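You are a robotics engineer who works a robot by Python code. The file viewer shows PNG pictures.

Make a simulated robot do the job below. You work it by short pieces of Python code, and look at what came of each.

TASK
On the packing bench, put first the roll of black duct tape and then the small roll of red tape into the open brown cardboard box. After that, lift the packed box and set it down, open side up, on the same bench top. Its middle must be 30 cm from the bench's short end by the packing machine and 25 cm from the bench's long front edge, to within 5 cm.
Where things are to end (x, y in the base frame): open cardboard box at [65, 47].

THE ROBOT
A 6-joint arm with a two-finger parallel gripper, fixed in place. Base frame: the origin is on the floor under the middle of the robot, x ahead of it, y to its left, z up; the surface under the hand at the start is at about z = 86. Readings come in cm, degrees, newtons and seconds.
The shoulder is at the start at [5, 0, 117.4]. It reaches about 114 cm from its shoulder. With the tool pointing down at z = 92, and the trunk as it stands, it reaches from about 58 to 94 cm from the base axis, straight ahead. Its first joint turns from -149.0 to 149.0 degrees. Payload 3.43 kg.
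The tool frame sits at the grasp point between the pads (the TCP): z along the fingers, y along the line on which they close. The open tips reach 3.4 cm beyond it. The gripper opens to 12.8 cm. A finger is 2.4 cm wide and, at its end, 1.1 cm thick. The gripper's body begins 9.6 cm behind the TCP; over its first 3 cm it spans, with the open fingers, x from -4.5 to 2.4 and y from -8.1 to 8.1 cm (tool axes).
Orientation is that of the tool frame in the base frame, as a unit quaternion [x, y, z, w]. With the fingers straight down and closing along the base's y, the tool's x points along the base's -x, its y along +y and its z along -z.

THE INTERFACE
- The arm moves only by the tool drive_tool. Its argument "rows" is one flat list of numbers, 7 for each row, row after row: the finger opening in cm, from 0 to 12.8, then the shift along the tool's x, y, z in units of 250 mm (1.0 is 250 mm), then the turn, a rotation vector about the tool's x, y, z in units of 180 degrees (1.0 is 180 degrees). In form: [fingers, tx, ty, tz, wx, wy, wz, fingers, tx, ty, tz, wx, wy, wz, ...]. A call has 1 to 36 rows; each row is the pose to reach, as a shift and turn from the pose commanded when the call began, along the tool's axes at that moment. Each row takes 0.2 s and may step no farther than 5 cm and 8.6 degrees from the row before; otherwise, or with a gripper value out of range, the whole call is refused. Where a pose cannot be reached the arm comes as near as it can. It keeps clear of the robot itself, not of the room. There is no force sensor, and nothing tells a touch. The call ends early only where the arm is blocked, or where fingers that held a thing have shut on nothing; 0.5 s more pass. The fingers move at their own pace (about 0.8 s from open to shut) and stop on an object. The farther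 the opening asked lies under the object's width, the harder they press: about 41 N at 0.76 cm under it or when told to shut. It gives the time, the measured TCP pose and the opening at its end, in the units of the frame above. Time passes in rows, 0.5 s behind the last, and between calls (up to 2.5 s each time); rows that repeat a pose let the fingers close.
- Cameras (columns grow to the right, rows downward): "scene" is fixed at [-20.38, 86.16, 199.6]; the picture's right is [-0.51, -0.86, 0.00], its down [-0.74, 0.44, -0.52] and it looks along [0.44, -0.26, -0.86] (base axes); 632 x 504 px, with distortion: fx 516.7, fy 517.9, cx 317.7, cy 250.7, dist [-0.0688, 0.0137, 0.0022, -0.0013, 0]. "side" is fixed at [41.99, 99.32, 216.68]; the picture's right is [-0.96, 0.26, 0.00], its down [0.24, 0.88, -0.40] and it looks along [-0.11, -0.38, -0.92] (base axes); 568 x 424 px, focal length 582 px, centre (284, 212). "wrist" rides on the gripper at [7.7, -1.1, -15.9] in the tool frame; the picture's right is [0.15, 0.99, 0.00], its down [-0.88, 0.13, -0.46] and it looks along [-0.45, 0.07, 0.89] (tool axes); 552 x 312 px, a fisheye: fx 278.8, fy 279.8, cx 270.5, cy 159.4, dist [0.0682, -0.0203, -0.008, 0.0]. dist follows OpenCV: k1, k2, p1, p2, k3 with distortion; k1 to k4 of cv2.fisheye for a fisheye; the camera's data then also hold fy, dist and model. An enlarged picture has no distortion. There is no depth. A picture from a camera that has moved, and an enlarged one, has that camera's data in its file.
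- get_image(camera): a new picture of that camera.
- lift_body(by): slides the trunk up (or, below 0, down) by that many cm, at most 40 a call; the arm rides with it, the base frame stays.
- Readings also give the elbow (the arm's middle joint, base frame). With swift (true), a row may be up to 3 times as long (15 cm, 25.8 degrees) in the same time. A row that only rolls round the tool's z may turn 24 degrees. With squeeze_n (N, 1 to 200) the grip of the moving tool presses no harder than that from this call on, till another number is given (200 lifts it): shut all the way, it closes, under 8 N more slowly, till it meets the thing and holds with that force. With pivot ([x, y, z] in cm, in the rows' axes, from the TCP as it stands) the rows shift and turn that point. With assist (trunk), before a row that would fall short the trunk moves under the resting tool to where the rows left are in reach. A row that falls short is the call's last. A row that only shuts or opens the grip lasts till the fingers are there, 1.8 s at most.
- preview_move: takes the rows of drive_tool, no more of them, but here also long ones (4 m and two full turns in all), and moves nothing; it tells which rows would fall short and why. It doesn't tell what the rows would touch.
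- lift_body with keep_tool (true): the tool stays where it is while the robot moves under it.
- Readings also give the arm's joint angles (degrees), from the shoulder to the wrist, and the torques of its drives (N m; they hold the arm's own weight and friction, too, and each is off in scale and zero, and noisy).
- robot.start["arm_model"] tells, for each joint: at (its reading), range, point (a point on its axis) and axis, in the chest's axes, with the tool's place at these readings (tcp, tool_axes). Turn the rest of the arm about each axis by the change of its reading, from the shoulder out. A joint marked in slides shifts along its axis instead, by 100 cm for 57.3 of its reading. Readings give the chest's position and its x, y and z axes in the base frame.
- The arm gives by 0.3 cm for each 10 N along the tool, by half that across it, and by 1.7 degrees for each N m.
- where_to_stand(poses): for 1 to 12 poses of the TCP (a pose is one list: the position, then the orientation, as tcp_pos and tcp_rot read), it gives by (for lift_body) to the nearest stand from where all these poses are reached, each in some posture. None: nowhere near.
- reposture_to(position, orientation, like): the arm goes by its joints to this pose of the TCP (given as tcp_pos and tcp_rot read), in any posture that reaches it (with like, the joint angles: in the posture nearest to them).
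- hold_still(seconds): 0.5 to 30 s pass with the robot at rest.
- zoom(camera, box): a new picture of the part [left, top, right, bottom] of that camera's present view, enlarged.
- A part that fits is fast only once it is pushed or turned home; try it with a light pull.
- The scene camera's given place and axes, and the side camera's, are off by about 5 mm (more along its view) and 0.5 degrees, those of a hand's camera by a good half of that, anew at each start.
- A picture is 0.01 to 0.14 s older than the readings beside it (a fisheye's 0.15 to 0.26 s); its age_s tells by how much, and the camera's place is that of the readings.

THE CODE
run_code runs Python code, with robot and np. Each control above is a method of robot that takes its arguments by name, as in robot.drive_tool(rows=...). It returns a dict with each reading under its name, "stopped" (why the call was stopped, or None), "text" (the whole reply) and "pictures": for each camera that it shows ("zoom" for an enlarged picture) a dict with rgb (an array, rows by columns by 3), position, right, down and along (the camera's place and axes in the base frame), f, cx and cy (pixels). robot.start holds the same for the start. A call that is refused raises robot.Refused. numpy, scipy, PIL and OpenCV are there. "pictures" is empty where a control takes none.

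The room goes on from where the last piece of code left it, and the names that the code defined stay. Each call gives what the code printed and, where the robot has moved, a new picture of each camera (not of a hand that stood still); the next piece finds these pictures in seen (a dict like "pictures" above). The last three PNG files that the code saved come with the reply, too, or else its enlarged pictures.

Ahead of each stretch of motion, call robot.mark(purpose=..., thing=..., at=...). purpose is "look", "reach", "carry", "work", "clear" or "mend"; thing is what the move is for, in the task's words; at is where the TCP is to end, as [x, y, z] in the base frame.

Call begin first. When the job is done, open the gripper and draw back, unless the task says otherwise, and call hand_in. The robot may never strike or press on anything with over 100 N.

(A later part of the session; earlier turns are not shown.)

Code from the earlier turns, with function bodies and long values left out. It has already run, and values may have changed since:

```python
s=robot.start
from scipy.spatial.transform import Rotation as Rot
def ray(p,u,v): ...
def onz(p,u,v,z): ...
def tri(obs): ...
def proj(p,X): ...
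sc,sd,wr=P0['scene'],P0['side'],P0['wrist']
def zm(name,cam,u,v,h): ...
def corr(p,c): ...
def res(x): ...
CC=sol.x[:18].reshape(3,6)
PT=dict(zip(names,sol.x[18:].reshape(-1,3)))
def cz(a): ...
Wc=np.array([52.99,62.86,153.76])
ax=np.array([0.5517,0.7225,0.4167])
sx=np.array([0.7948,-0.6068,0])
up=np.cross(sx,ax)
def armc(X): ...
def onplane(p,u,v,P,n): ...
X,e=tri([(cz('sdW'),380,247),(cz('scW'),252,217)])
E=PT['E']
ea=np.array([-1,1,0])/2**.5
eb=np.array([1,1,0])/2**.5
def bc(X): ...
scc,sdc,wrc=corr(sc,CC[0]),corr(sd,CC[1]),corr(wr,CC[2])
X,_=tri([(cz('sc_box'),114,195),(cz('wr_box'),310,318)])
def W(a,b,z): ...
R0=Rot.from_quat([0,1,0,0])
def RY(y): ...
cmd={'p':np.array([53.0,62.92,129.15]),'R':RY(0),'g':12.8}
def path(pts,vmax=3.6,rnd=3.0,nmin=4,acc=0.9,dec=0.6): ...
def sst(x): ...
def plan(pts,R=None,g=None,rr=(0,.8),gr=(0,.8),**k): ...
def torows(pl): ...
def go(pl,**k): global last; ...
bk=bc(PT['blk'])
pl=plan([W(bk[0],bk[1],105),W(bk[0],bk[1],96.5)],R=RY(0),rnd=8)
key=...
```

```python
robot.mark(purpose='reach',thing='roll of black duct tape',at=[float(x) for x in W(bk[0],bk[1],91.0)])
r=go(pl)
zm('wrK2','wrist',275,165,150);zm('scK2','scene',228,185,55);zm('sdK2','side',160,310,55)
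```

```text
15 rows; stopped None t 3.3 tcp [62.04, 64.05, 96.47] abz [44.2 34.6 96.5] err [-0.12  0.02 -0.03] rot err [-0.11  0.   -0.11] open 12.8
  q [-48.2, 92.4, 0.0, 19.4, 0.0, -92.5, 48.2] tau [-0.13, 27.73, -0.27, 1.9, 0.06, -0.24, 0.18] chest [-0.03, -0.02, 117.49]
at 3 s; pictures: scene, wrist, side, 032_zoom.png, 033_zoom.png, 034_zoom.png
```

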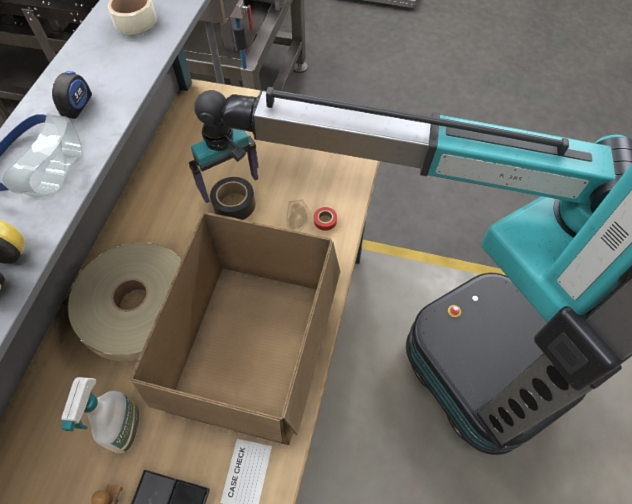

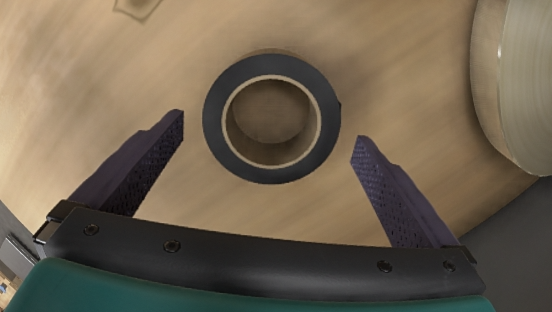

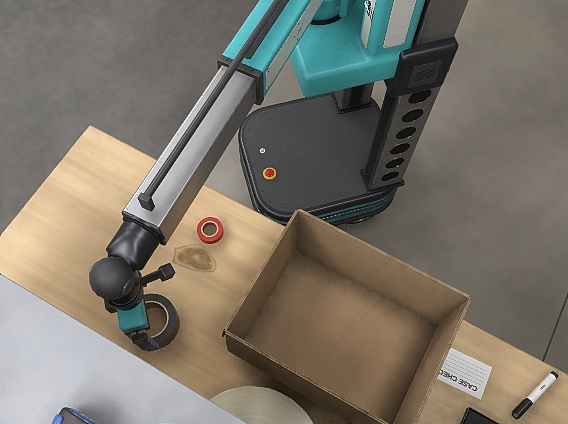

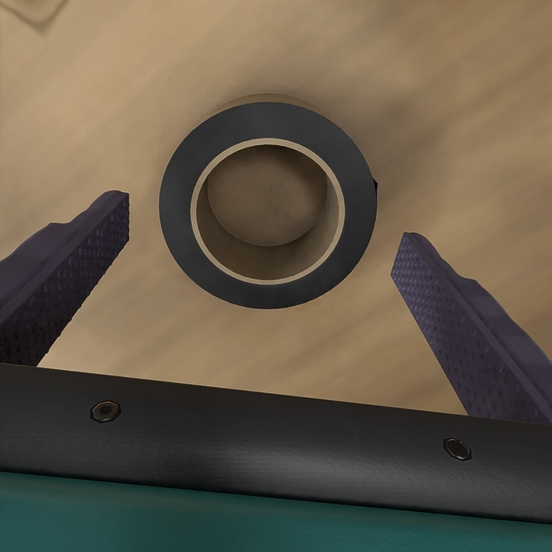

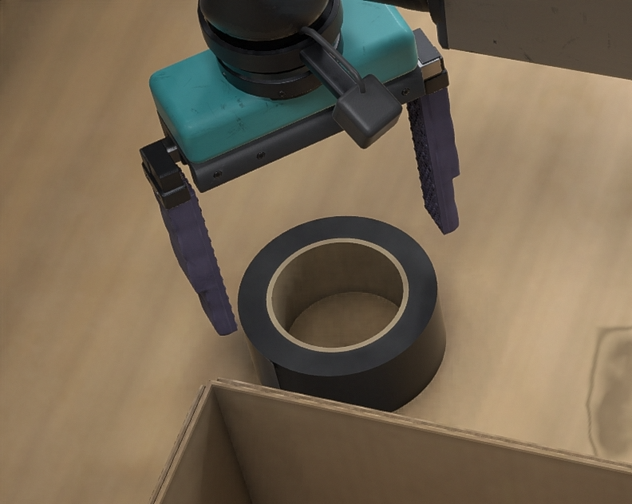

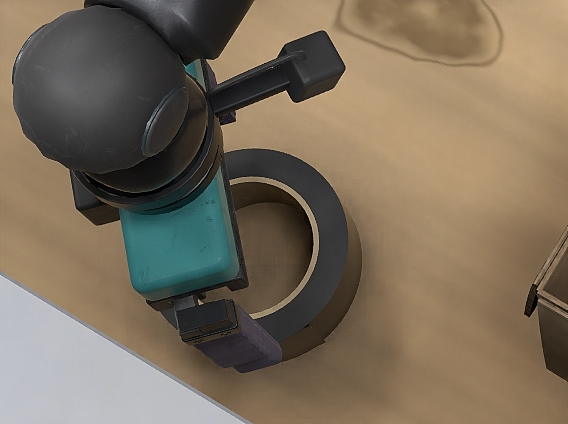

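```python
def circ(P):
    P=np.array(P)[:,:2];A=np.c_[2*P,np.ones(len(P))];x=np.linalg.lstsq(A,(P**2).sum(1),rcond=None)[0];return x[:2].round(2),round(2*np.sqrt(x[2]+x[0]**2+x[1]**2),2)
p=cz('wrK2')
print(circ([onz(p,u,v,90.8) for u,v in[(159,205),(377,205),(268,101.5),(268,309)]]),circ([onz(p,u,v,90.8) for u,v in[(196.5,212),(339,212),(268,144),(268,280)]]))
zt=last['tcp_pos'][2]-3.4
print([onz(p,u,v,zt).round(2) for u,v in[(129,194),(129,239),(404,233),(391,274)]])
```

```text
(array([62.13, 64.17]), np.float64(11.45)) (array([62.13, 64.16]), np.float64(7.54))
[array([61.14, 57.54, 93.07]), array([63.41, 57.55, 93.07]), array([61.12, 70.64, 93.07]), array([63.38, 70.64, 93.07])]
at 3 s; pictures: none, as the robot has not moved
```

```python
pl=plan([[62.12,64.1,91.0]],vmax=2,acc=.7,dec=.5)
pl+=[(pl[-1][0],pl[-1][1],10.4)]
r=go(pl)
```

```text
8 rows; stopped None t 5.5 tcp [61.95, 64.0, 91.0] abz [44.2 34.5 91. ] err [-0.17 -0.1   0.  ] rot err [-0.11  0.   -0.11] open 11.41
  q [-48.3, 88.8, 0.0, 19.4, 0.0, -88.8, 48.3] tau [-0.72, 27.31, -0.35, -0.03, 0.0, -0.21, 0.04] chest [-0.03, -0.01, 117.49]
at 6 s; pictures: scene, wrist, side
```

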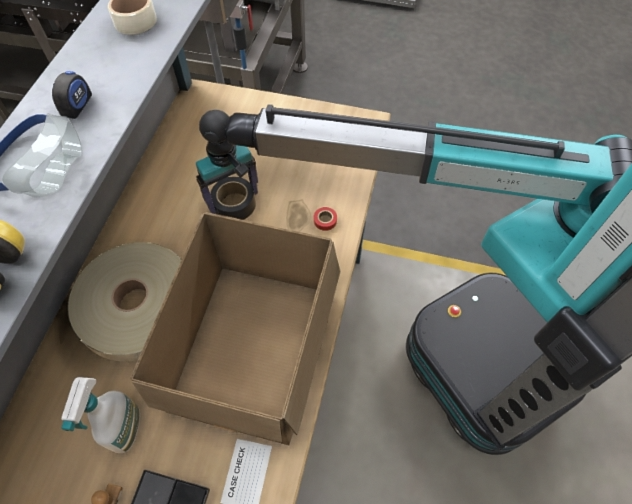

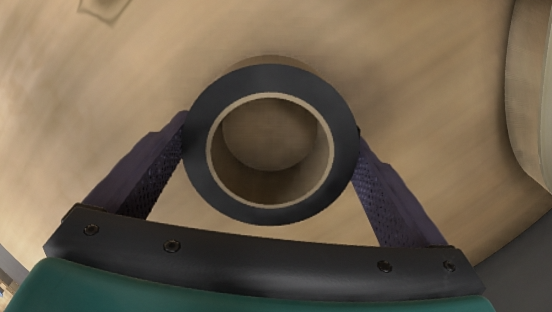

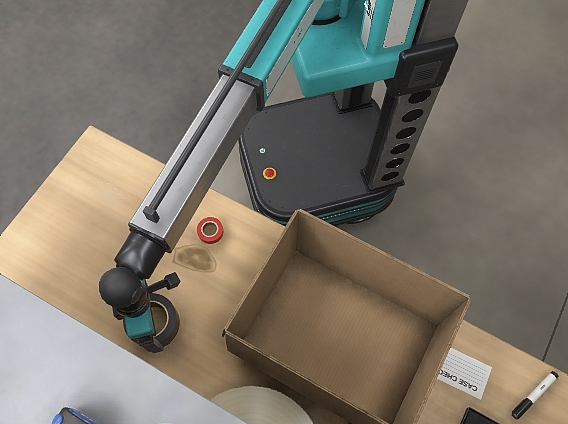

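```python
tK=W(84,15.5,91.6)
pl=plan([W(44.2,34.5,97),W(47,26,119.5),W(84,15.5,119.5),tK],rnd=[4,12,13],vmax=3.8,acc=.8,dec=.45)
print(len(pl));print(np.array([bc(p) for p,_,_ in pl]).T)
pv=robot.preview_move(rows=torows(pl))['text'];print(pv)
ok=all(p[2]>117.5 for p,_,_ in pl if 55.5<bc(p)[0]<70.5)
if ok and pv.startswith('every') and len(pl)<=36:
    robot.mark(purpose='carry',thing='roll of black duct tape',at=[float(x) for x in tK])
    r=go(pl)
    zm('wrK3','wrist',275,156,155);zm('scK3','scene',265,320,100);zm('sdK3','side',350,300,100)
```

```text
30
[[ 44.2  44.2  44.2  44.3  44.7  45.1  45.5  46.2  47.6  49.8  52.8  56.3
   59.9  63.5  67.1  70.7  74.2  77.7  80.7  82.8  83.8  84.   84.   84.
   84.   84.   84.   84.   84.   84. ]
 [ 34.7  34.7  34.5  34.1  33.   31.7  30.4  29.1  27.6  26.1  24.7  23.4
   22.4  21.3  20.3  19.3  18.3  17.3  16.4  15.8  15.6  15.5  15.5  15.5
   15.5  15.5  15.5  15.5  15.5  15.5]
 [ 91.5  92.7  94.7  97.5 100.9 104.3 107.8 111.2 114.4 116.9 118.6 119.4
  119.5 119.5 119.5 119.5 119.3 118.4 116.4 113.3 109.7 106.1 102.7  99.8
   97.4  95.3  93.7  92.6  91.9  91.6]]
every row is in reach
30 rows; stopped None t 12.0 tcp [20.29, 78.58, 91.51] abz [84.  15.4 91.5] err [-0.08 -0.09 -0.09] rot err [-0.11  0.   -0.11] open 11.41
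  q [-78.9, 89.1, 0.0, 16.1, 0.0, -89.1, 78.9] tau [-1.34, 25.99, -0.48, 0.62, 0.19, -0.18, 0.16] chest [-0.04, -0.01, 117.5]
at 12 s; pictures: scene, wrist, side, 040_zoom.png, 041_zoom.png, 042_zoom.png
```

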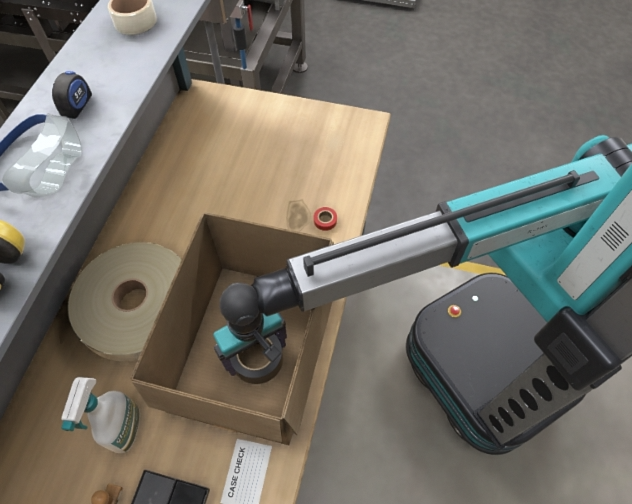

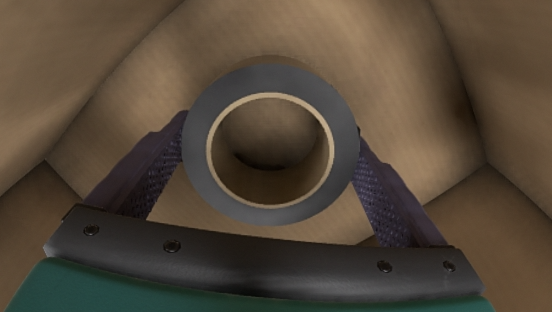

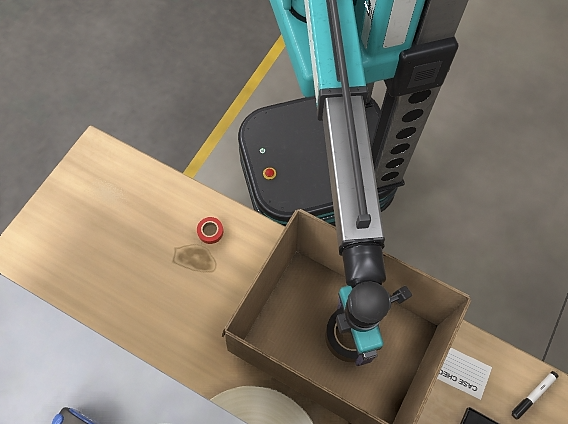

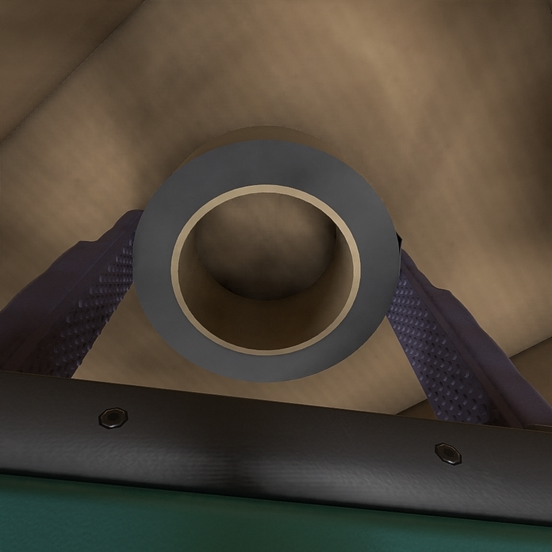

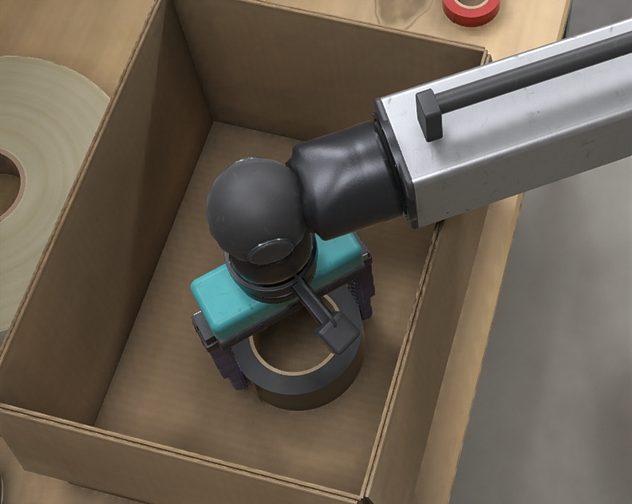

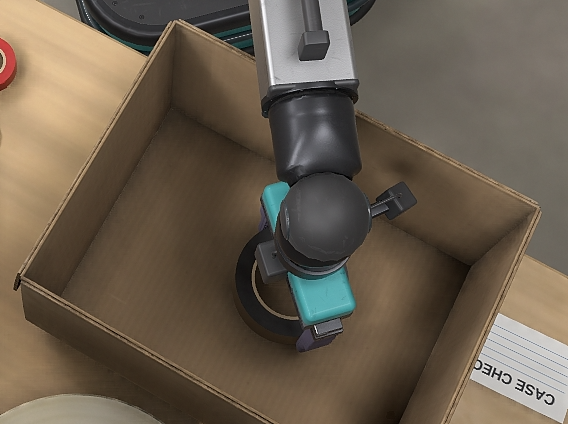

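```python
w=corr(seen['wrist'],CC[2])
for z in[86.1,86.5,86.9]:print(z,bc(onz(w,45.5,159.5,z)),bc(onz(w,486.5,163,z)),bc(onz(w,140,33,z)))
print(tri([(w,45.5,159.5),(cz('scK3'),214,121)]))
```

```text
86.1 [63.1  3.9 86.1] [100.1  31.7  86.1] [80.6  3.3 86.1]
86.5 [63.6  4.  86.5] [99.9 31.3 86.5] [80.8  3.4 86.5]
86.9 [64.1  4.1 86.9] [99.6 30.9 86.9] [80.9  3.5 86.9]
(array([ 21.08,  77.33, 110.85]), [9.07, 9.07])
at 12 s; pictures: none, as the robot has not moved
```

```python
robot.mark(purpose='clear',thing='roll of black duct tape',at=[float(x) for x in cmd['p']])
go([(cmd['p'],cmd['R'],12.8)])
gR=np.array([PT['red'][0]+.05,PT['red'][1]+.03,89.95])
pl=plan([W(84,15.5,118.5),[gR[0],gR[1],118.5],gR],R=RY(-45),g=9.0,rr=(.25,.7),gr=(.3,.6),rnd=[13,12],vmax=3.8,acc=.8,dec=.45)
print(len(pl));print(np.array([bc(p) for p,_,_ in pl]).T)
pv=robot.preview_move(rows=torows(pl))['text'];print(pv)
ok=all(p[2]>116 for p,_,_ in pl if 56<bc(p)[0]<71)
if ok and pv.startswith('every') and len(pl)<=36 and last['opening']>12.6:
    robot.mark(purpose='reach',thing='small roll of red tape',at=[float(x) for x in gR])
    r=go(pl)
    zm('wrR2','wrist',275,156,120);zm('scR2','scene',322,205,45);zm('sdR2','side',205,230,45)
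```

```text
1 rows; stopped None t 12.7 tcp [20.22, 78.72, 91.47] abz [84.1 15.4 91.5] err [-0.15  0.05 -0.13] rot err [-0.11  0.   -0.11] open 12.8
  q [-79.0, 89.0, 0.0, 16.1, 0.0, -89.0, 78.9] tau [-1.11, 25.61, -0.5, 0.61, 0.01, -0.32, 0.11] chest [-0.04, -0.02, 117.49]
30
[[ 84.   84.   84.   84.   84.   84.   83.7  82.7  80.6  77.5  73.9  70.2
   66.6  62.9  59.2  55.5  51.9  48.4  45.6  43.9  43.3  43.3  43.3  43.3
   43.3  43.3  43.3  43.3  43.3  43.3]
 [ 15.5  15.5  15.5  15.5  15.5  15.5  15.5  15.3  15.   14.6  14.   13.5
   13.   12.4  11.9  11.4  10.9  10.3   9.9   9.7   9.6   9.6   9.6   9.6
    9.6   9.6   9.6   9.6   9.6   9.6]
 [ 92.1  93.3  95.3  98.  101.5 105.2 108.9 112.5 115.5 117.4 118.3 118.5
  118.5 118.5 118.5 118.5 118.2 117.1 114.8 111.5 107.8 104.2 100.9  98.
   95.6  93.6  92.1  90.9  90.2  90. ]]
every row is in reach
30 rows; stopped None t 19.0 tcp [44.98, 45.62, 89.98] abz [43.2  9.5 90. ] err [-0.02 -0.08  0.03] rot err [-0.06  0.15 -0.08] open 8.92
  q [-48.6, 87.3, 0.0, 5.0, 0.2, -87.1, 93.5] tau [-0.59, 19.33, -0.61, -0.56, 0.09, -0.24, 0.11] chest [-0.03, -0.01, 117.49]
at 19 s; pictures: scene, wrist, side, 047_zoom.png, 048_zoom.png, 049_zoom.png
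```

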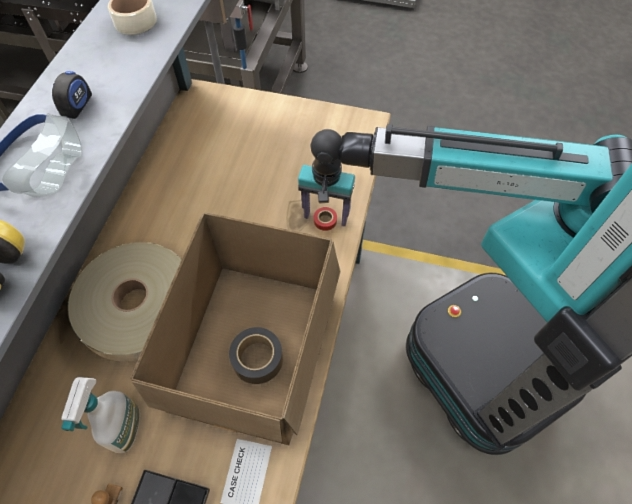

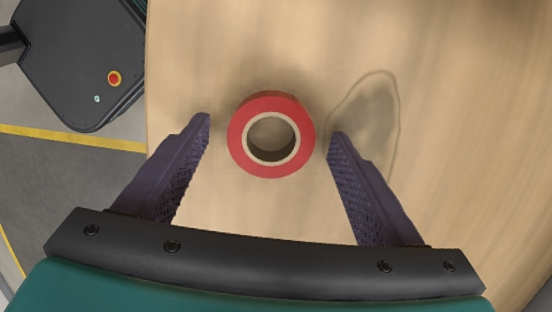

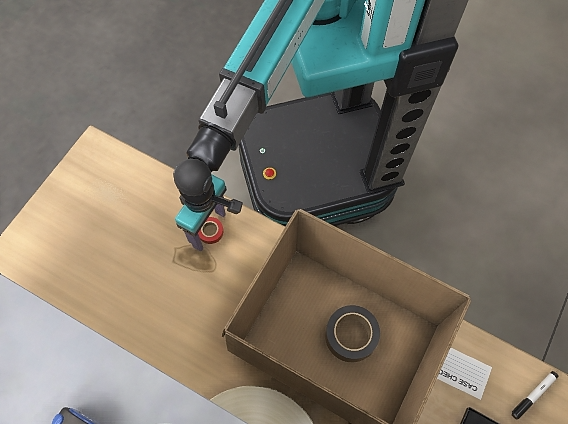

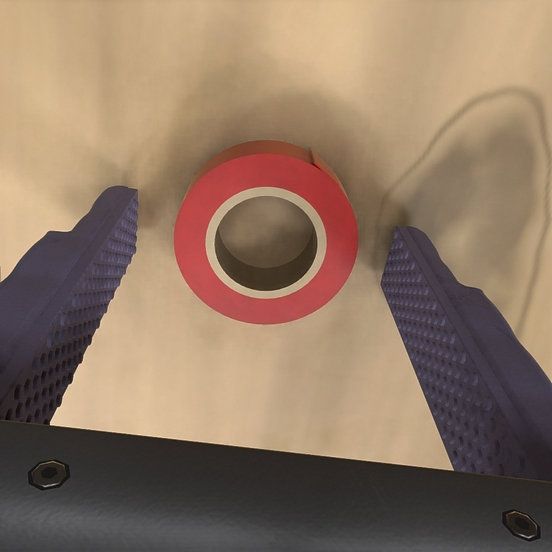

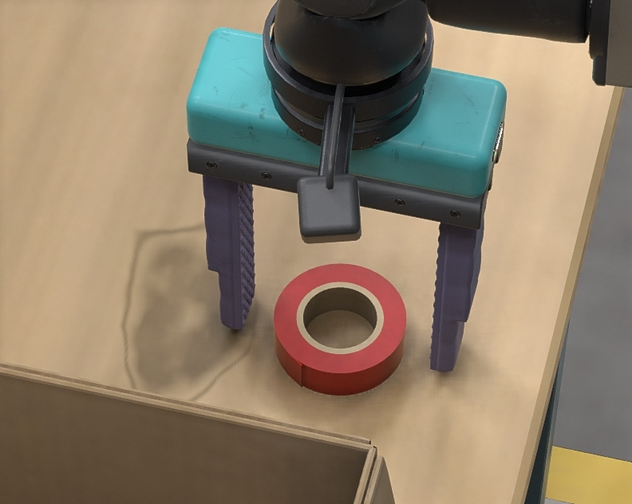

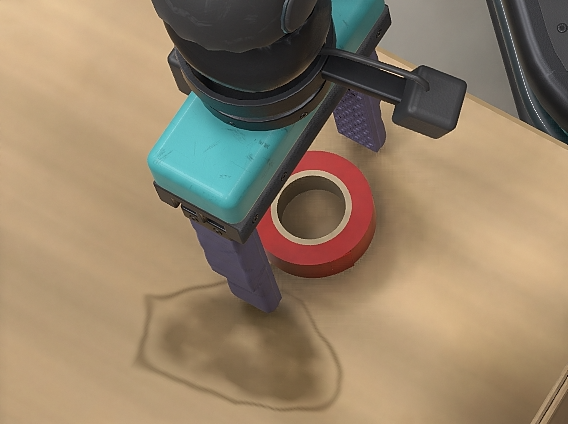

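```python
go([(cmd['p'],cmd['R'],5.3)])
tR=W(73,16.5,90.52)
pl=plan([[gR[0],gR[1],118],W(73,16.5,118),tR],rnd=[12,9],vmax=3.6,acc=.8,dec=.45)
print(len(pl));print(np.array([bc(p) for p,_,_ in pl]).T)
pv=robot.preview_move(rows=torows(pl))['text'];print(pv)
ok=all(p[2]>116.3 for p,_,_ in pl if 58<bc(p)[0]<68.5)
if ok and pv.startswith('every') and 5.8<last['opening']<6.5:
    robot.mark(purpose='carry',thing='small roll of red tape',at=[float(x) for x in tR])
    r=go(pl)
    zm('wrR3','wrist',275,156,120);zm('scR3','scene',265,320,110);zm('sdR3','side',350,300,100)
```

```text
1 rows; stopped None t 19.7 tcp [44.96, 45.62, 89.96] abz [43.2  9.5 90. ] err [-0.04 -0.08  0.01] rot err [-0.06  0.15 -0.08] open 6.03
  q [-48.6, 87.2, 0.0, 5.0, 0.2, -87.1, 93.5] tau [-0.8, 20.33, -0.59, -0.14, 0.03, -0.3, 0.08] chest [-0.03, -0.01, 117.49]
28
[[ 43.3  43.3  43.3  43.3  43.3  43.3  43.3  43.8  45.3  47.8  51.   54.5
   57.9  61.4  64.9  68.3  71.1  72.7  73.   73.   73.   73.   73.   73.
   73.   73.   73.   73. ]
 [  9.6   9.6   9.6   9.6   9.6   9.6   9.6   9.7  10.1  10.7  11.4  12.2
   13.   13.8  14.6  15.4  16.1  16.4  16.5  16.5  16.5  16.5  16.5  16.5
   16.5  16.5  16.5  16.5]
 [ 90.4  91.7  93.7  96.5 100.  103.6 107.1 110.7 113.9 116.3 117.6 118.
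  118.  118.  118.  117.4 115.4 112.2 108.7 105.1 101.7  98.8  96.3  94.3
   92.7  91.5  90.8  90.5]]
every row is in reach
28 rows; stopped None t 25.6 tcp [28.86, 71.54, 90.44] abz [73.  16.5 90.4] err [ 0.   -0.06 -0.08] rot err [-0.15 -0.06 -0.08] open 5.98
  q [-71.6, 88.2, 0.0, 13.4, -0.1, -88.2, 116.5] tau [-0.37, 22.23, -0.61, -0.43, 0.13, -0.36, 0.02] chest [-0.04, -0.02, 117.5]
at 26 s; pictures: scene, wrist, side, 054_zoom.png, 055_zoom.png, 056_zoom.png
```

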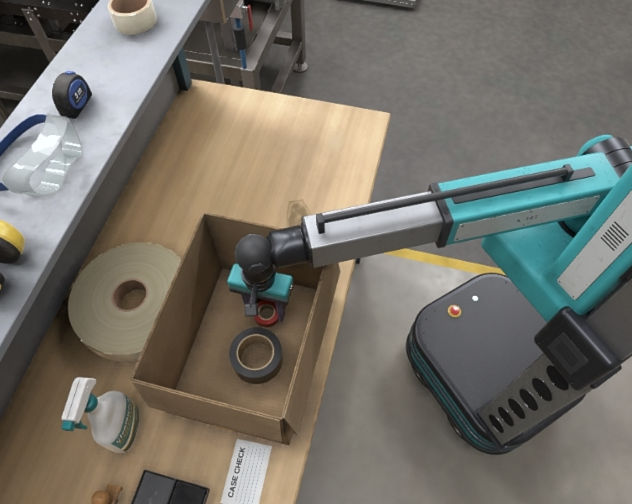

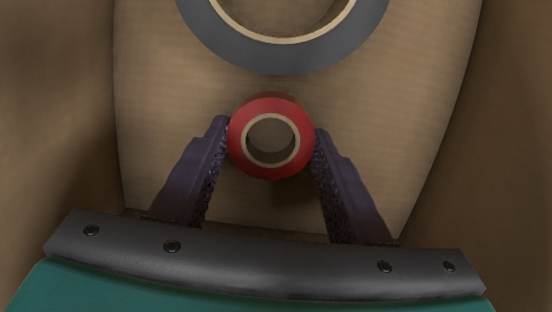

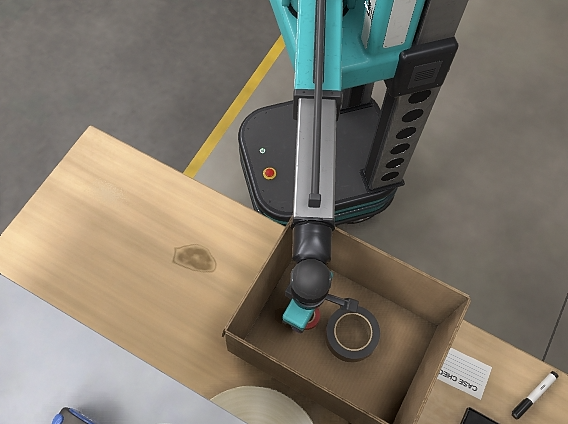

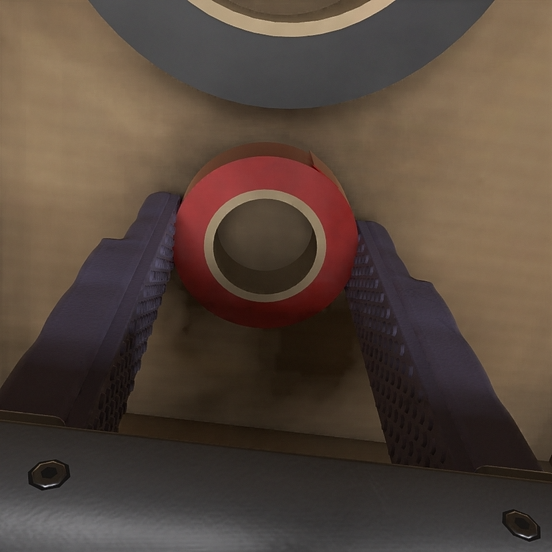

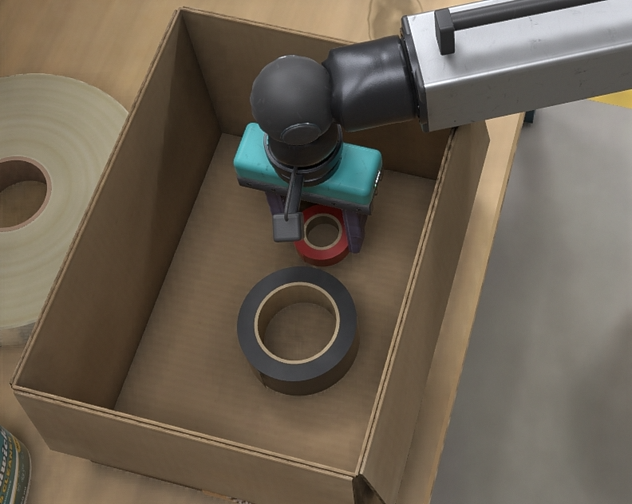

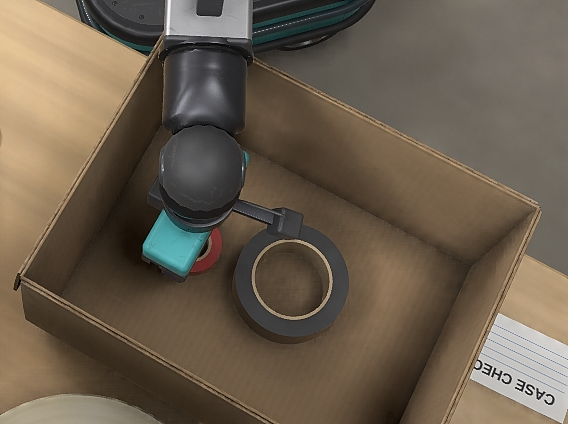

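```python
robot.mark(purpose='clear',thing='small roll of red tape',at=[float(x) for x in cmd['p']])
go([(cmd['p'],cmd['R'],8.0)])
gB=W(82.3,2.8,105.6)
pl=plan([W(73,16.5,117),W(82.3,2.8,117),gB],rnd=[10,6],vmax=3.2,acc=.8,dec=.45)
print(len(pl));print(np.array([bc(p) for p,_,_ in pl]).T)
pv=robot.preview_move(rows=torows(pl))['text'];print(pv)
ok=all(p[2]>115.5 for p,_,_ in pl if 5.8<bc(p)[1]<11)
if ok and pv.startswith('every') and last['opening']>7.6:
    robot.mark(purpose='reach',thing='open brown cardboard box',at=[float(x) for x in gB])
    r=go(pl)
    zm('wrB','wrist',275,156,150);zm('scB3','scene',300,330,70);zm('sdB3','side',380,255,70)
```

```text
1 rows; stopped None t 26.6 tcp [28.83, 71.53, 90.41] abz [73.  16.4 90.4] err [-0.03 -0.07 -0.11] rot err [-0.15 -0.06 -0.08] open 7.99
  q [-71.6, 88.2, 0.0, 13.4, 0.0, -88.1, 116.6] tau [-1.22, 23.68, -0.06, 0.59, 0.05, -0.32, 0.16] chest [-0.04, -0.01, 117.49]
21
[[ 73.   73.   73.   73.   73.   73.   73.   73.1  73.5  74.5  76.   77.8
   79.5  81.2  82.1  82.3  82.3  82.3  82.3  82.3  82.3]
 [ 16.5  16.5  16.5  16.5  16.5  16.5  16.5  16.4  15.7  14.3  12.1   9.5
    6.9   4.5   3.1   2.8   2.8   2.8   2.8   2.8   2.8]
 [ 91.   92.2  94.2  96.9 100.1 103.2 106.4 109.5 112.5 115.1 116.6 117.
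  116.9 115.9 113.6 111.2 109.2 107.7 106.6 105.9 105.6]]
every row is in reach
21 rows; stopped None t 31.1 tcp [12.53, 68.47, 105.53] abz [ 82.3   2.7 105.5] err [-0.06 -0.02 -0.07] rot err [-0.15 -0.06 -0.08] open 7.99
  q [-83.7, 100.5, 0.0, 10.3, -0.1, -100.4, 128.7] tau [-1.36, 23.22, -0.99, 5.77, 0.06, -0.2, 0.11] chest [-0.05, -0.01, 117.49]
at 31 s; pictures: scene, wrist, side, 061_zoom.png, 062_zoom.png, 063_zoom.png
```

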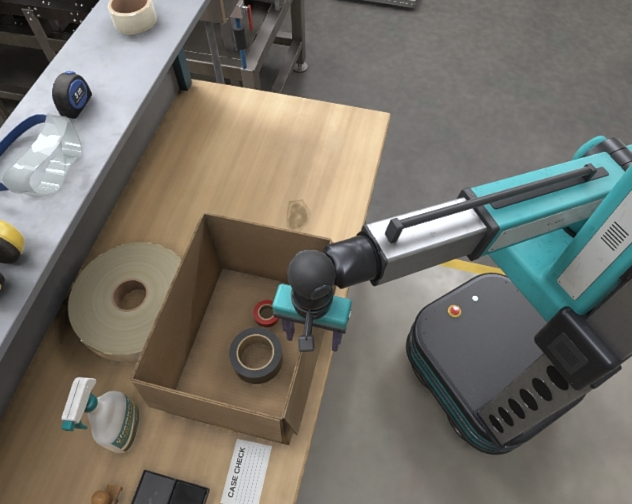

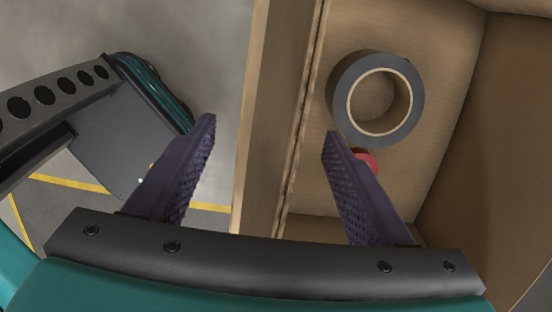

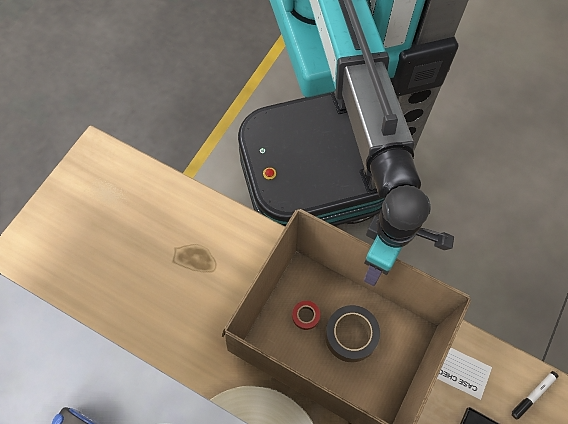

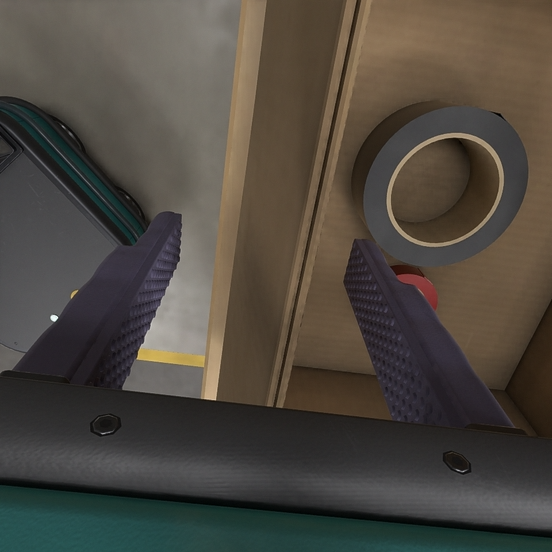

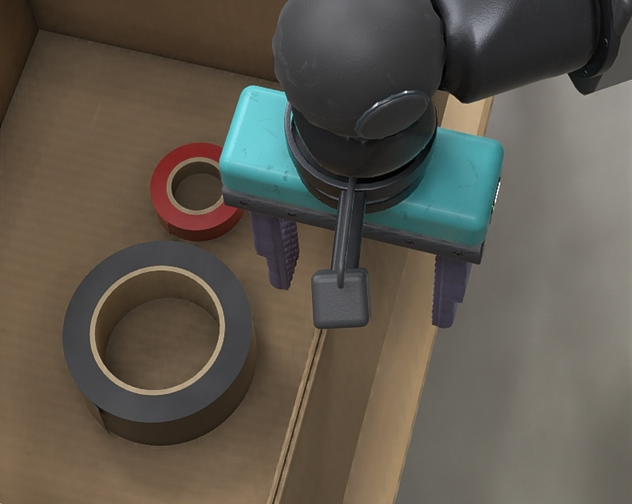

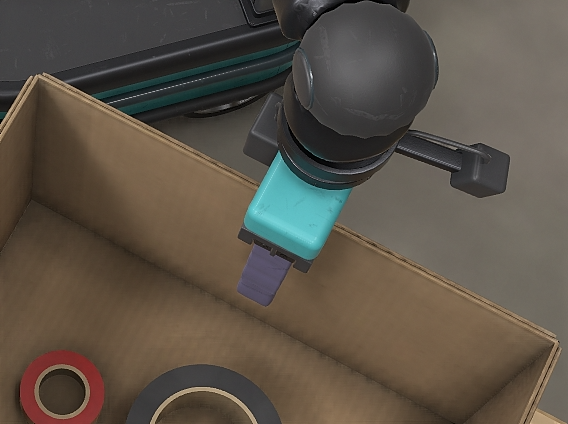

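```python
r=go([(cmd['p'],cmd['R'],0.0)])
zm('wrB2','wrist',275,156,150);zm('scB4','scene',260,330,125)
```

```text
1 rows; stopped None t 32.5 tcp [12.57, 68.39, 105.68] abz [ 82.2   2.7 105.7] err [-0.02 -0.1   0.08] rot err [ 0.32 -0.13 -0.08] open 1.85
  q [-83.6, 100.5, 0.0, 10.4, 0.2, -100.6, 128.6] tau [-1.58, 22.16, -0.59, 4.45, 0.24, -0.55, 0.13] chest [-0.03, 0.0, 117.49]
at 33 s; pictures: scene, wrist, side, 066_zoom.png, 067_zoom.png
```

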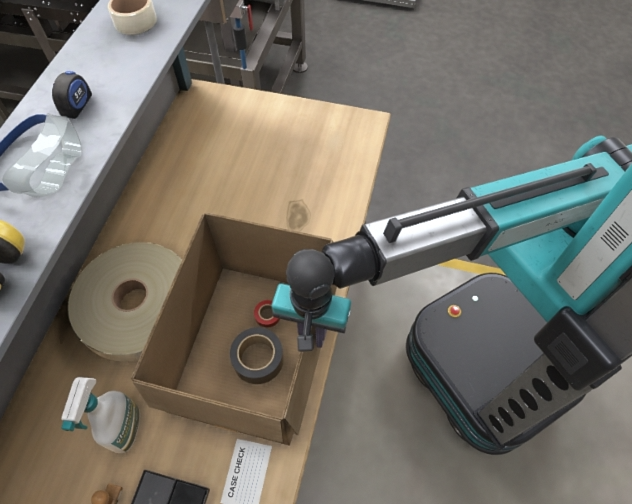

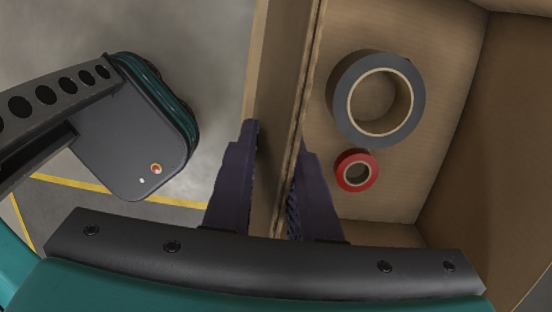

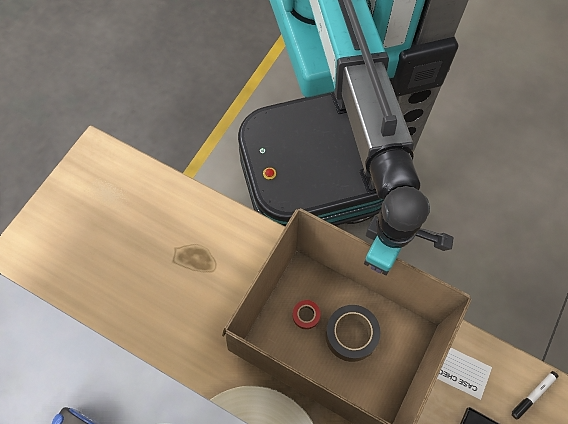

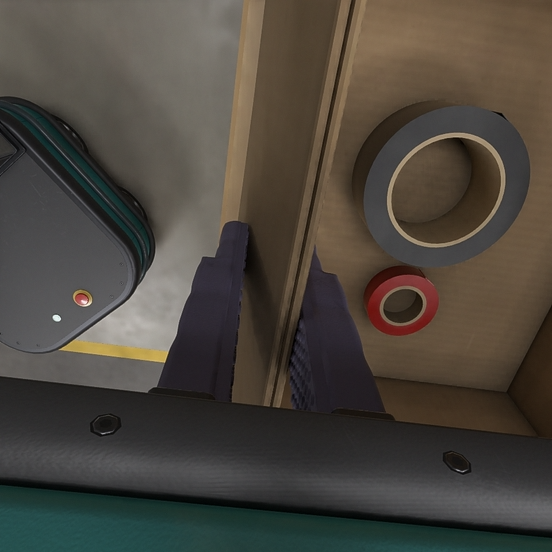

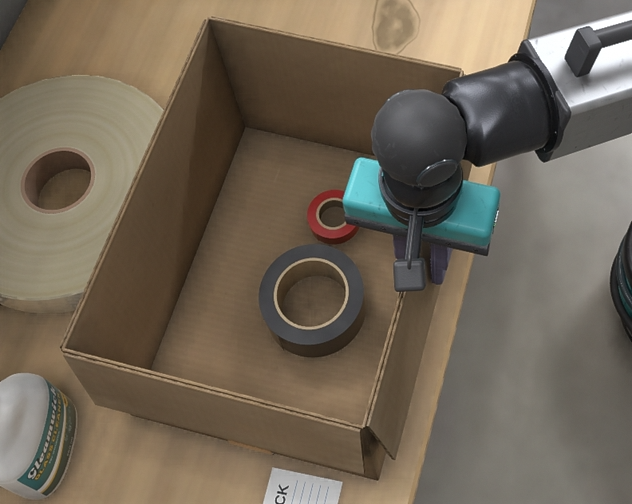

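```python
ctr=np.mean([PT[n] for n in 'ABCD'],0)
tB=gB+np.array([65-ctr[0],47-ctr[1],0])+0.15*eb
robot.mark(purpose='carry',thing='packed cardboard box',at=[float(x) for x in tB])
r=go(plan([gB+[0,0,8]],vmax=1.6,acc=.35,dec=.45))
zm('wrB3','wrist',275,156,150);zm('scB5','scene',250,335,130);zm('sdB5','side',350,310,112)
```

```text
9 rows; stopped None t 34.8 tcp [12.36, 68.55, 113.46] abz [ 82.5   2.7 113.5] err [-0.23  0.06 -0.14] rot err [ 0.17 -0.19  0.03] open 1.84
  q [-83.8, 106.7, 0.0, 11.5, 0.0, -107.0, 128.8] tau [-1.25, 27.04, -0.63, 10.75, -0.47, 0.26, 0.16] chest [-0.03, 0.03, 117.49]
at 35 s; pictures: scene, wrist, side, 070_zoom.png, 071_zoom.png, 072_zoom.png
```

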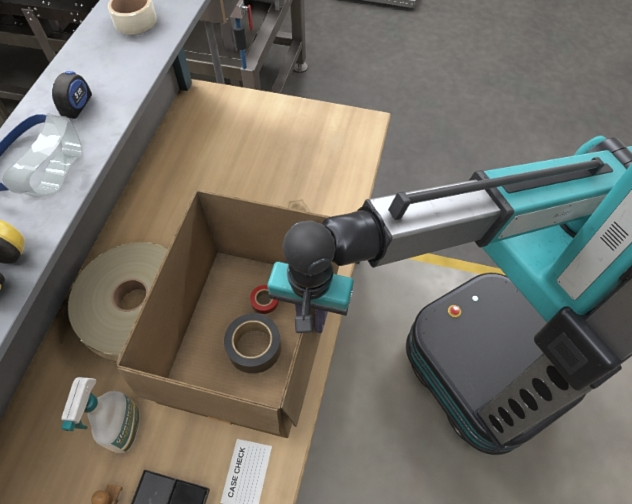

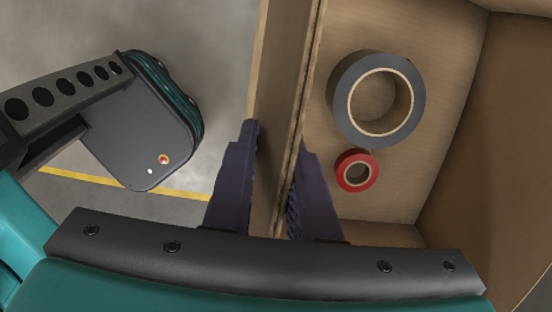

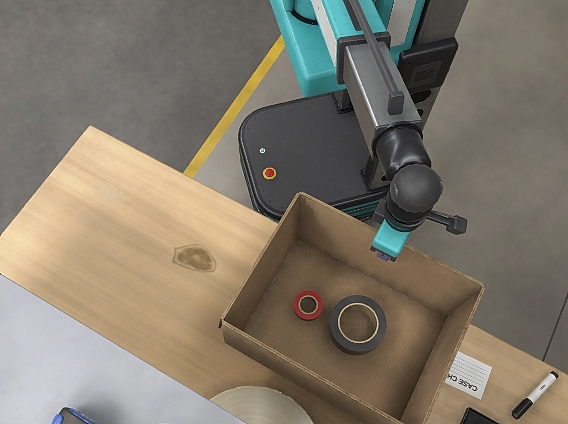

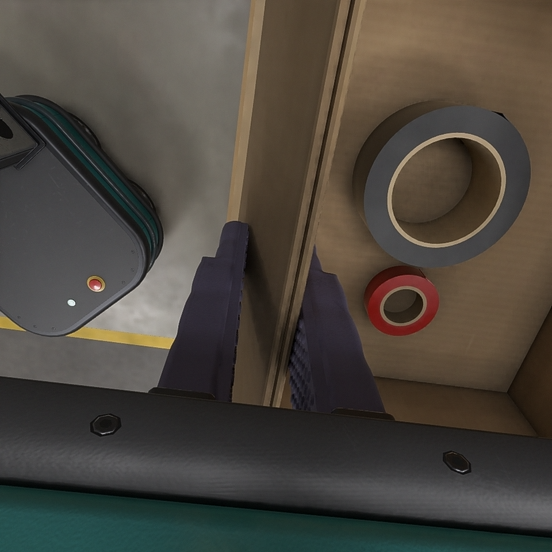

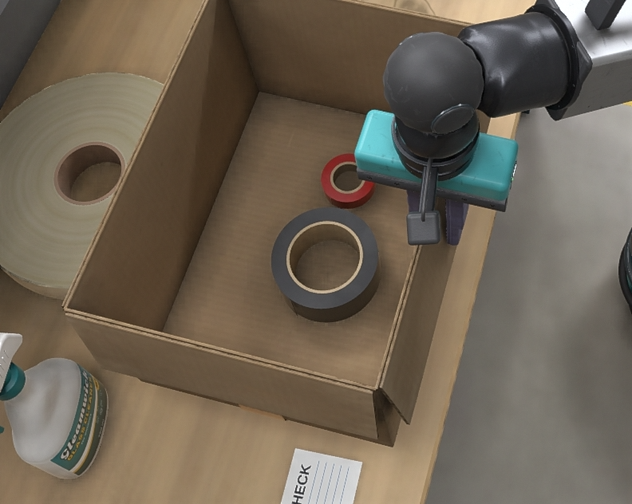

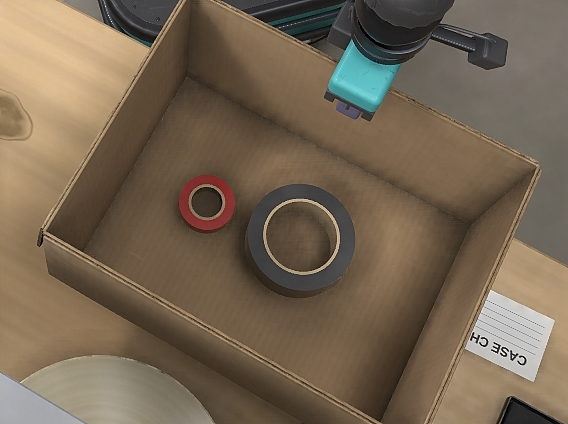

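```python
tB[2]=105.6
pl=plan([tB+[0,0,8],tB],rnd=[6],vmax=3.0,acc=.45,dec=.3)
print(len(pl));print(np.array([bc(p) for p,_,_ in pl]).T)
pv=robot.preview_move(rows=torows(pl))['text'];print(pv)
if pv.startswith('every'):
    r=go(pl)
    zm('wrB6','wrist',275,156,150);zm('scB6','scene',280,130,100);zm('sdB6','side',110,235,120)
```

```text
28
[[ 82.   81.3  80.2  78.7  76.7  74.3  71.5  68.6  65.7  62.8  59.9  57.
   54.1  51.2  48.2  45.3  42.4  39.5  36.8  34.3  32.4  31.2  30.7  30.6
   30.6  30.6  30.6  30.6]
 [  2.8   2.9   3.1   3.3   3.6   3.9   4.3   4.8   5.2   5.6   6.    6.4
    6.9   7.3   7.7   8.1   8.5   8.9   9.3   9.7  10.   10.1  10.2  10.2
   10.2  10.2  10.2  10.2]
 [113.6 113.6 113.6 113.6 113.6 113.6 113.6 113.6 113.6 113.6 113.6 113.6
  113.6 113.6 113.6 113.6 113.6 113.6 113.6 113.3 112.4 110.9 109.4 108.1
  107.  106.3 105.8 105.6]]
every row is in reach
28 rows; stopped None t 40.6 tcp [54.39, 36.97, 105.66] abz [ 30.5  10.1 105.7] err [-0.03 -0.19  0.06] rot err [0.   0.   0.03] open 1.86
  q [-36.8, 101.7, 0.0, 6.3, 0.0, -101.7, 81.8] tau [-1.03, 24.3, -0.78, 8.04, 0.26, 0.27, 0.06] chest [-0.0, 0.0, 117.49]
at 41 s; pictures: scene, wrist, side, 076_zoom.png, 077_zoom.png, 078_zoom.png
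```

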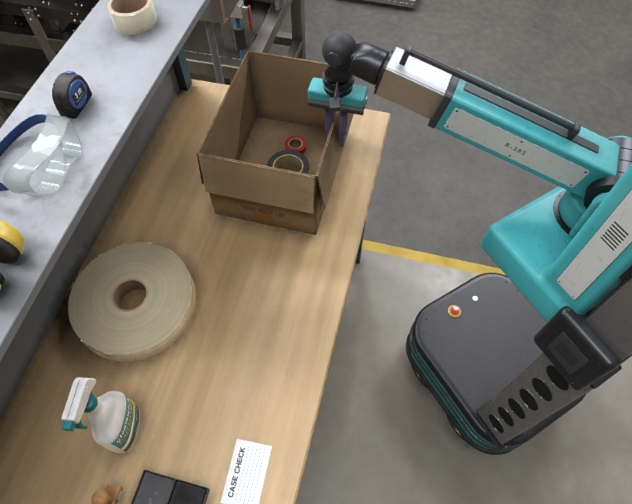

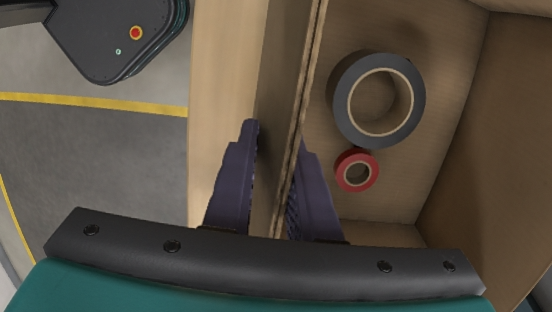

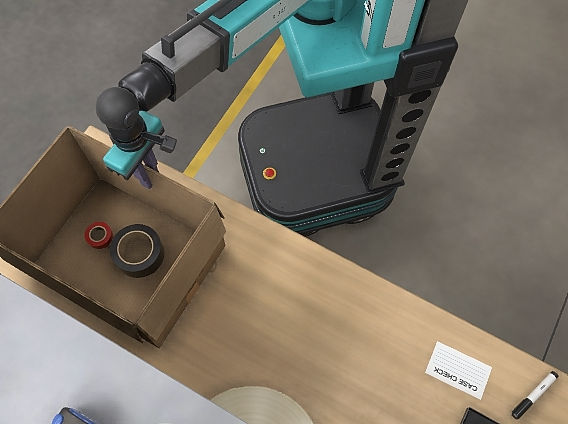

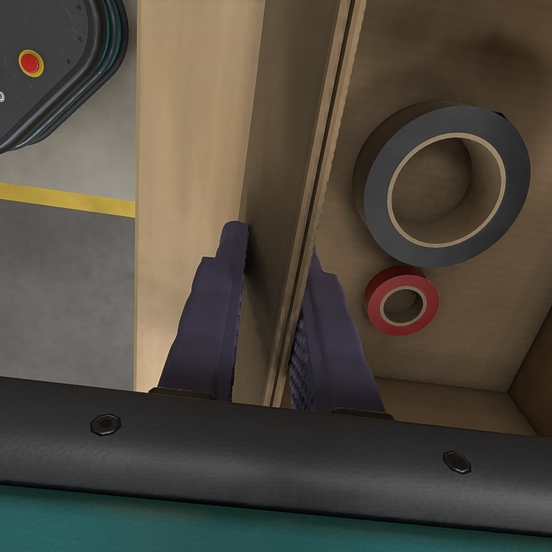

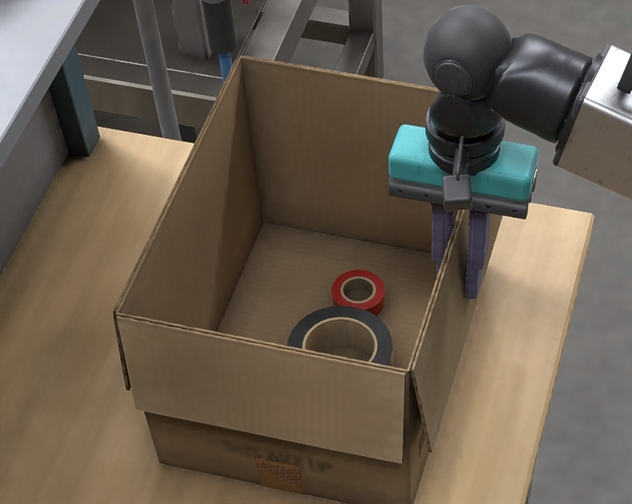

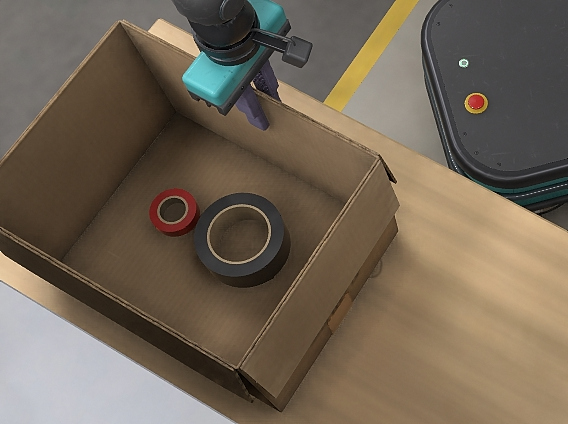

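```python
C2,e1=tri([(cz('scB6'),406,369),(cz('sdB6'),376,158)]);D2,e2=tri([(cz('scB6'),120,312),(cz('sdB6'),237,366)])
A2=onz(cz('scB6'),242,60,110);B2=onz(cz('sdB6'),122,24,110)
m=(A2+B2+C2+D2)/4;print(C2,e1,D2,e2,A2,B2,'mid',m,bc(m))
if np.hypot(m[0]-65,m[1]-47)<2 and abs(C2[2]-109.8)<.7:
    up_=tB+[0,0,13.6]
    p0=tB-[0,0,.2]
    keep=dict(cmd);cmd['p']=p0;cmd['g']=8.0
    pl2=plan([up_],vmax=3,acc=.6,dec=.6);cmd.update(keep)
    pl=[(p0,cmd['R'],0.0),(p0,cmd['R'],8.0)]
    pv=robot.preview_move(rows=torows(pl+pl2))['text'];print(pv)
    if pv.startswith('every'):
        robot.mark(purpose='clear',thing='packed cardboard box',at=[float(x) for x in up_])
        go(pl)
        if last['opening']>7: go(pl2)
        zm('scB7','scene',280,135,105);zm('sdB7','side',110,235,120)
```

```text
[ 42.69  50.03 110.18] [0.02, 0.02] [ 61.85  69.33 110.33] [0.03, 0.03] [ 87.82238111  43.63951965 110.        ] [ 68.22349979  24.55502687 110.        ] mid [ 65.14647023  46.88863663 110.1275    ] [ 29.9  24.7 110.1]
every row is in reach
2 rows; stopped None t 41.9 tcp [54.41, 36.98, 105.32] abz [ 30.5  10.1 105.3] err [-0.01 -0.18 -0.08] rot err [-0.17  0.19 -0.08] open 7.97
  q [-36.7, 101.5, 0.0, 6.3, 0.2, -101.3, 81.7] tau [-0.26, 20.25, -0.05, 5.7, 0.0, -0.22, 0.07] chest [-0.03, -0.02, 117.49]
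10 rows; stopped None t 44.4 tcp [54.36, 37.28, 119.08] abz [ 30.7  10.3 119.1] err [-0.06  0.12 -0.12] rot err [-0.17  0.19 -0.08] open 7.97
  q [-36.9, 113.0, 0.0, 8.7, 0.2, -112.8, 81.9] tau [-0.78, 20.63, -0.88, 12.68, -0.06, -0.39, 0.09] chest [-0.03, -0.02, 117.49]
at 44 s; pictures: scene, wrist, side, 083_zoom.png, 084_zoom.png
```

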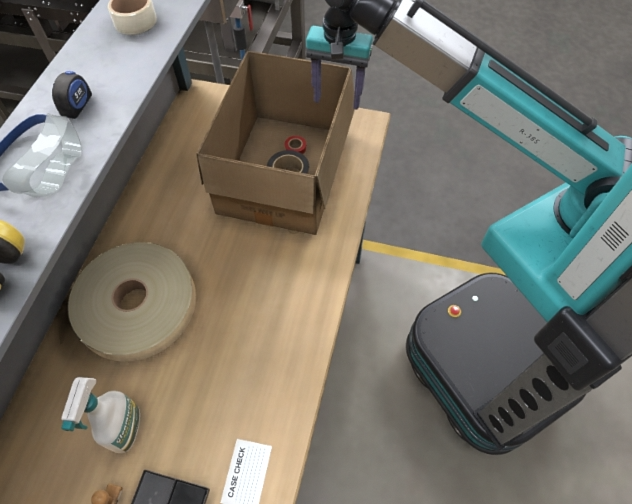

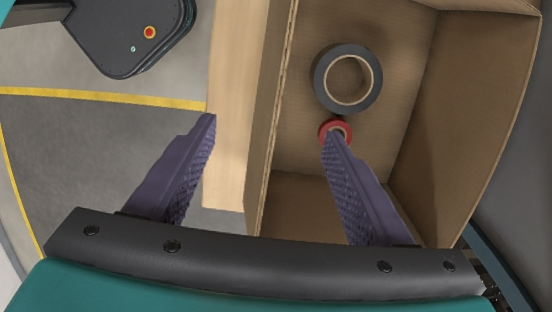

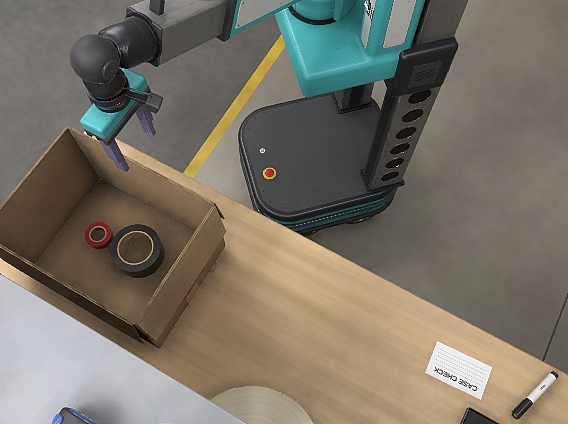

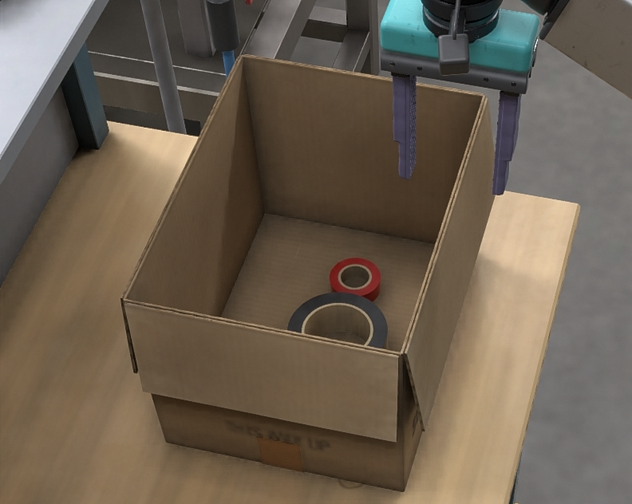

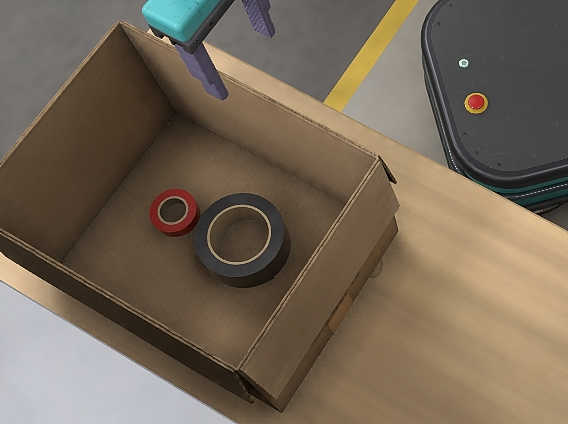

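```python
Q=[tri([(cz('scB7'),*a),(cz('sdB7'),*b)])[0] for a,b in[((483,98),(122,25)),((401,352),(376,159)),((126,297),(237,367))]]
m=(Q[0]+Q[2])/2;print(Q,m,bc(m))
```

```text
[array([ 68.22,  24.67, 110.17]), array([ 42.72,  50.03, 110.05]), array([ 61.83,  69.5 , 110.54])] [ 65.025  47.085 110.355] [ 30.1  24.7 110.4]
at 44 s; pictures: none, as the robot has not moved
```

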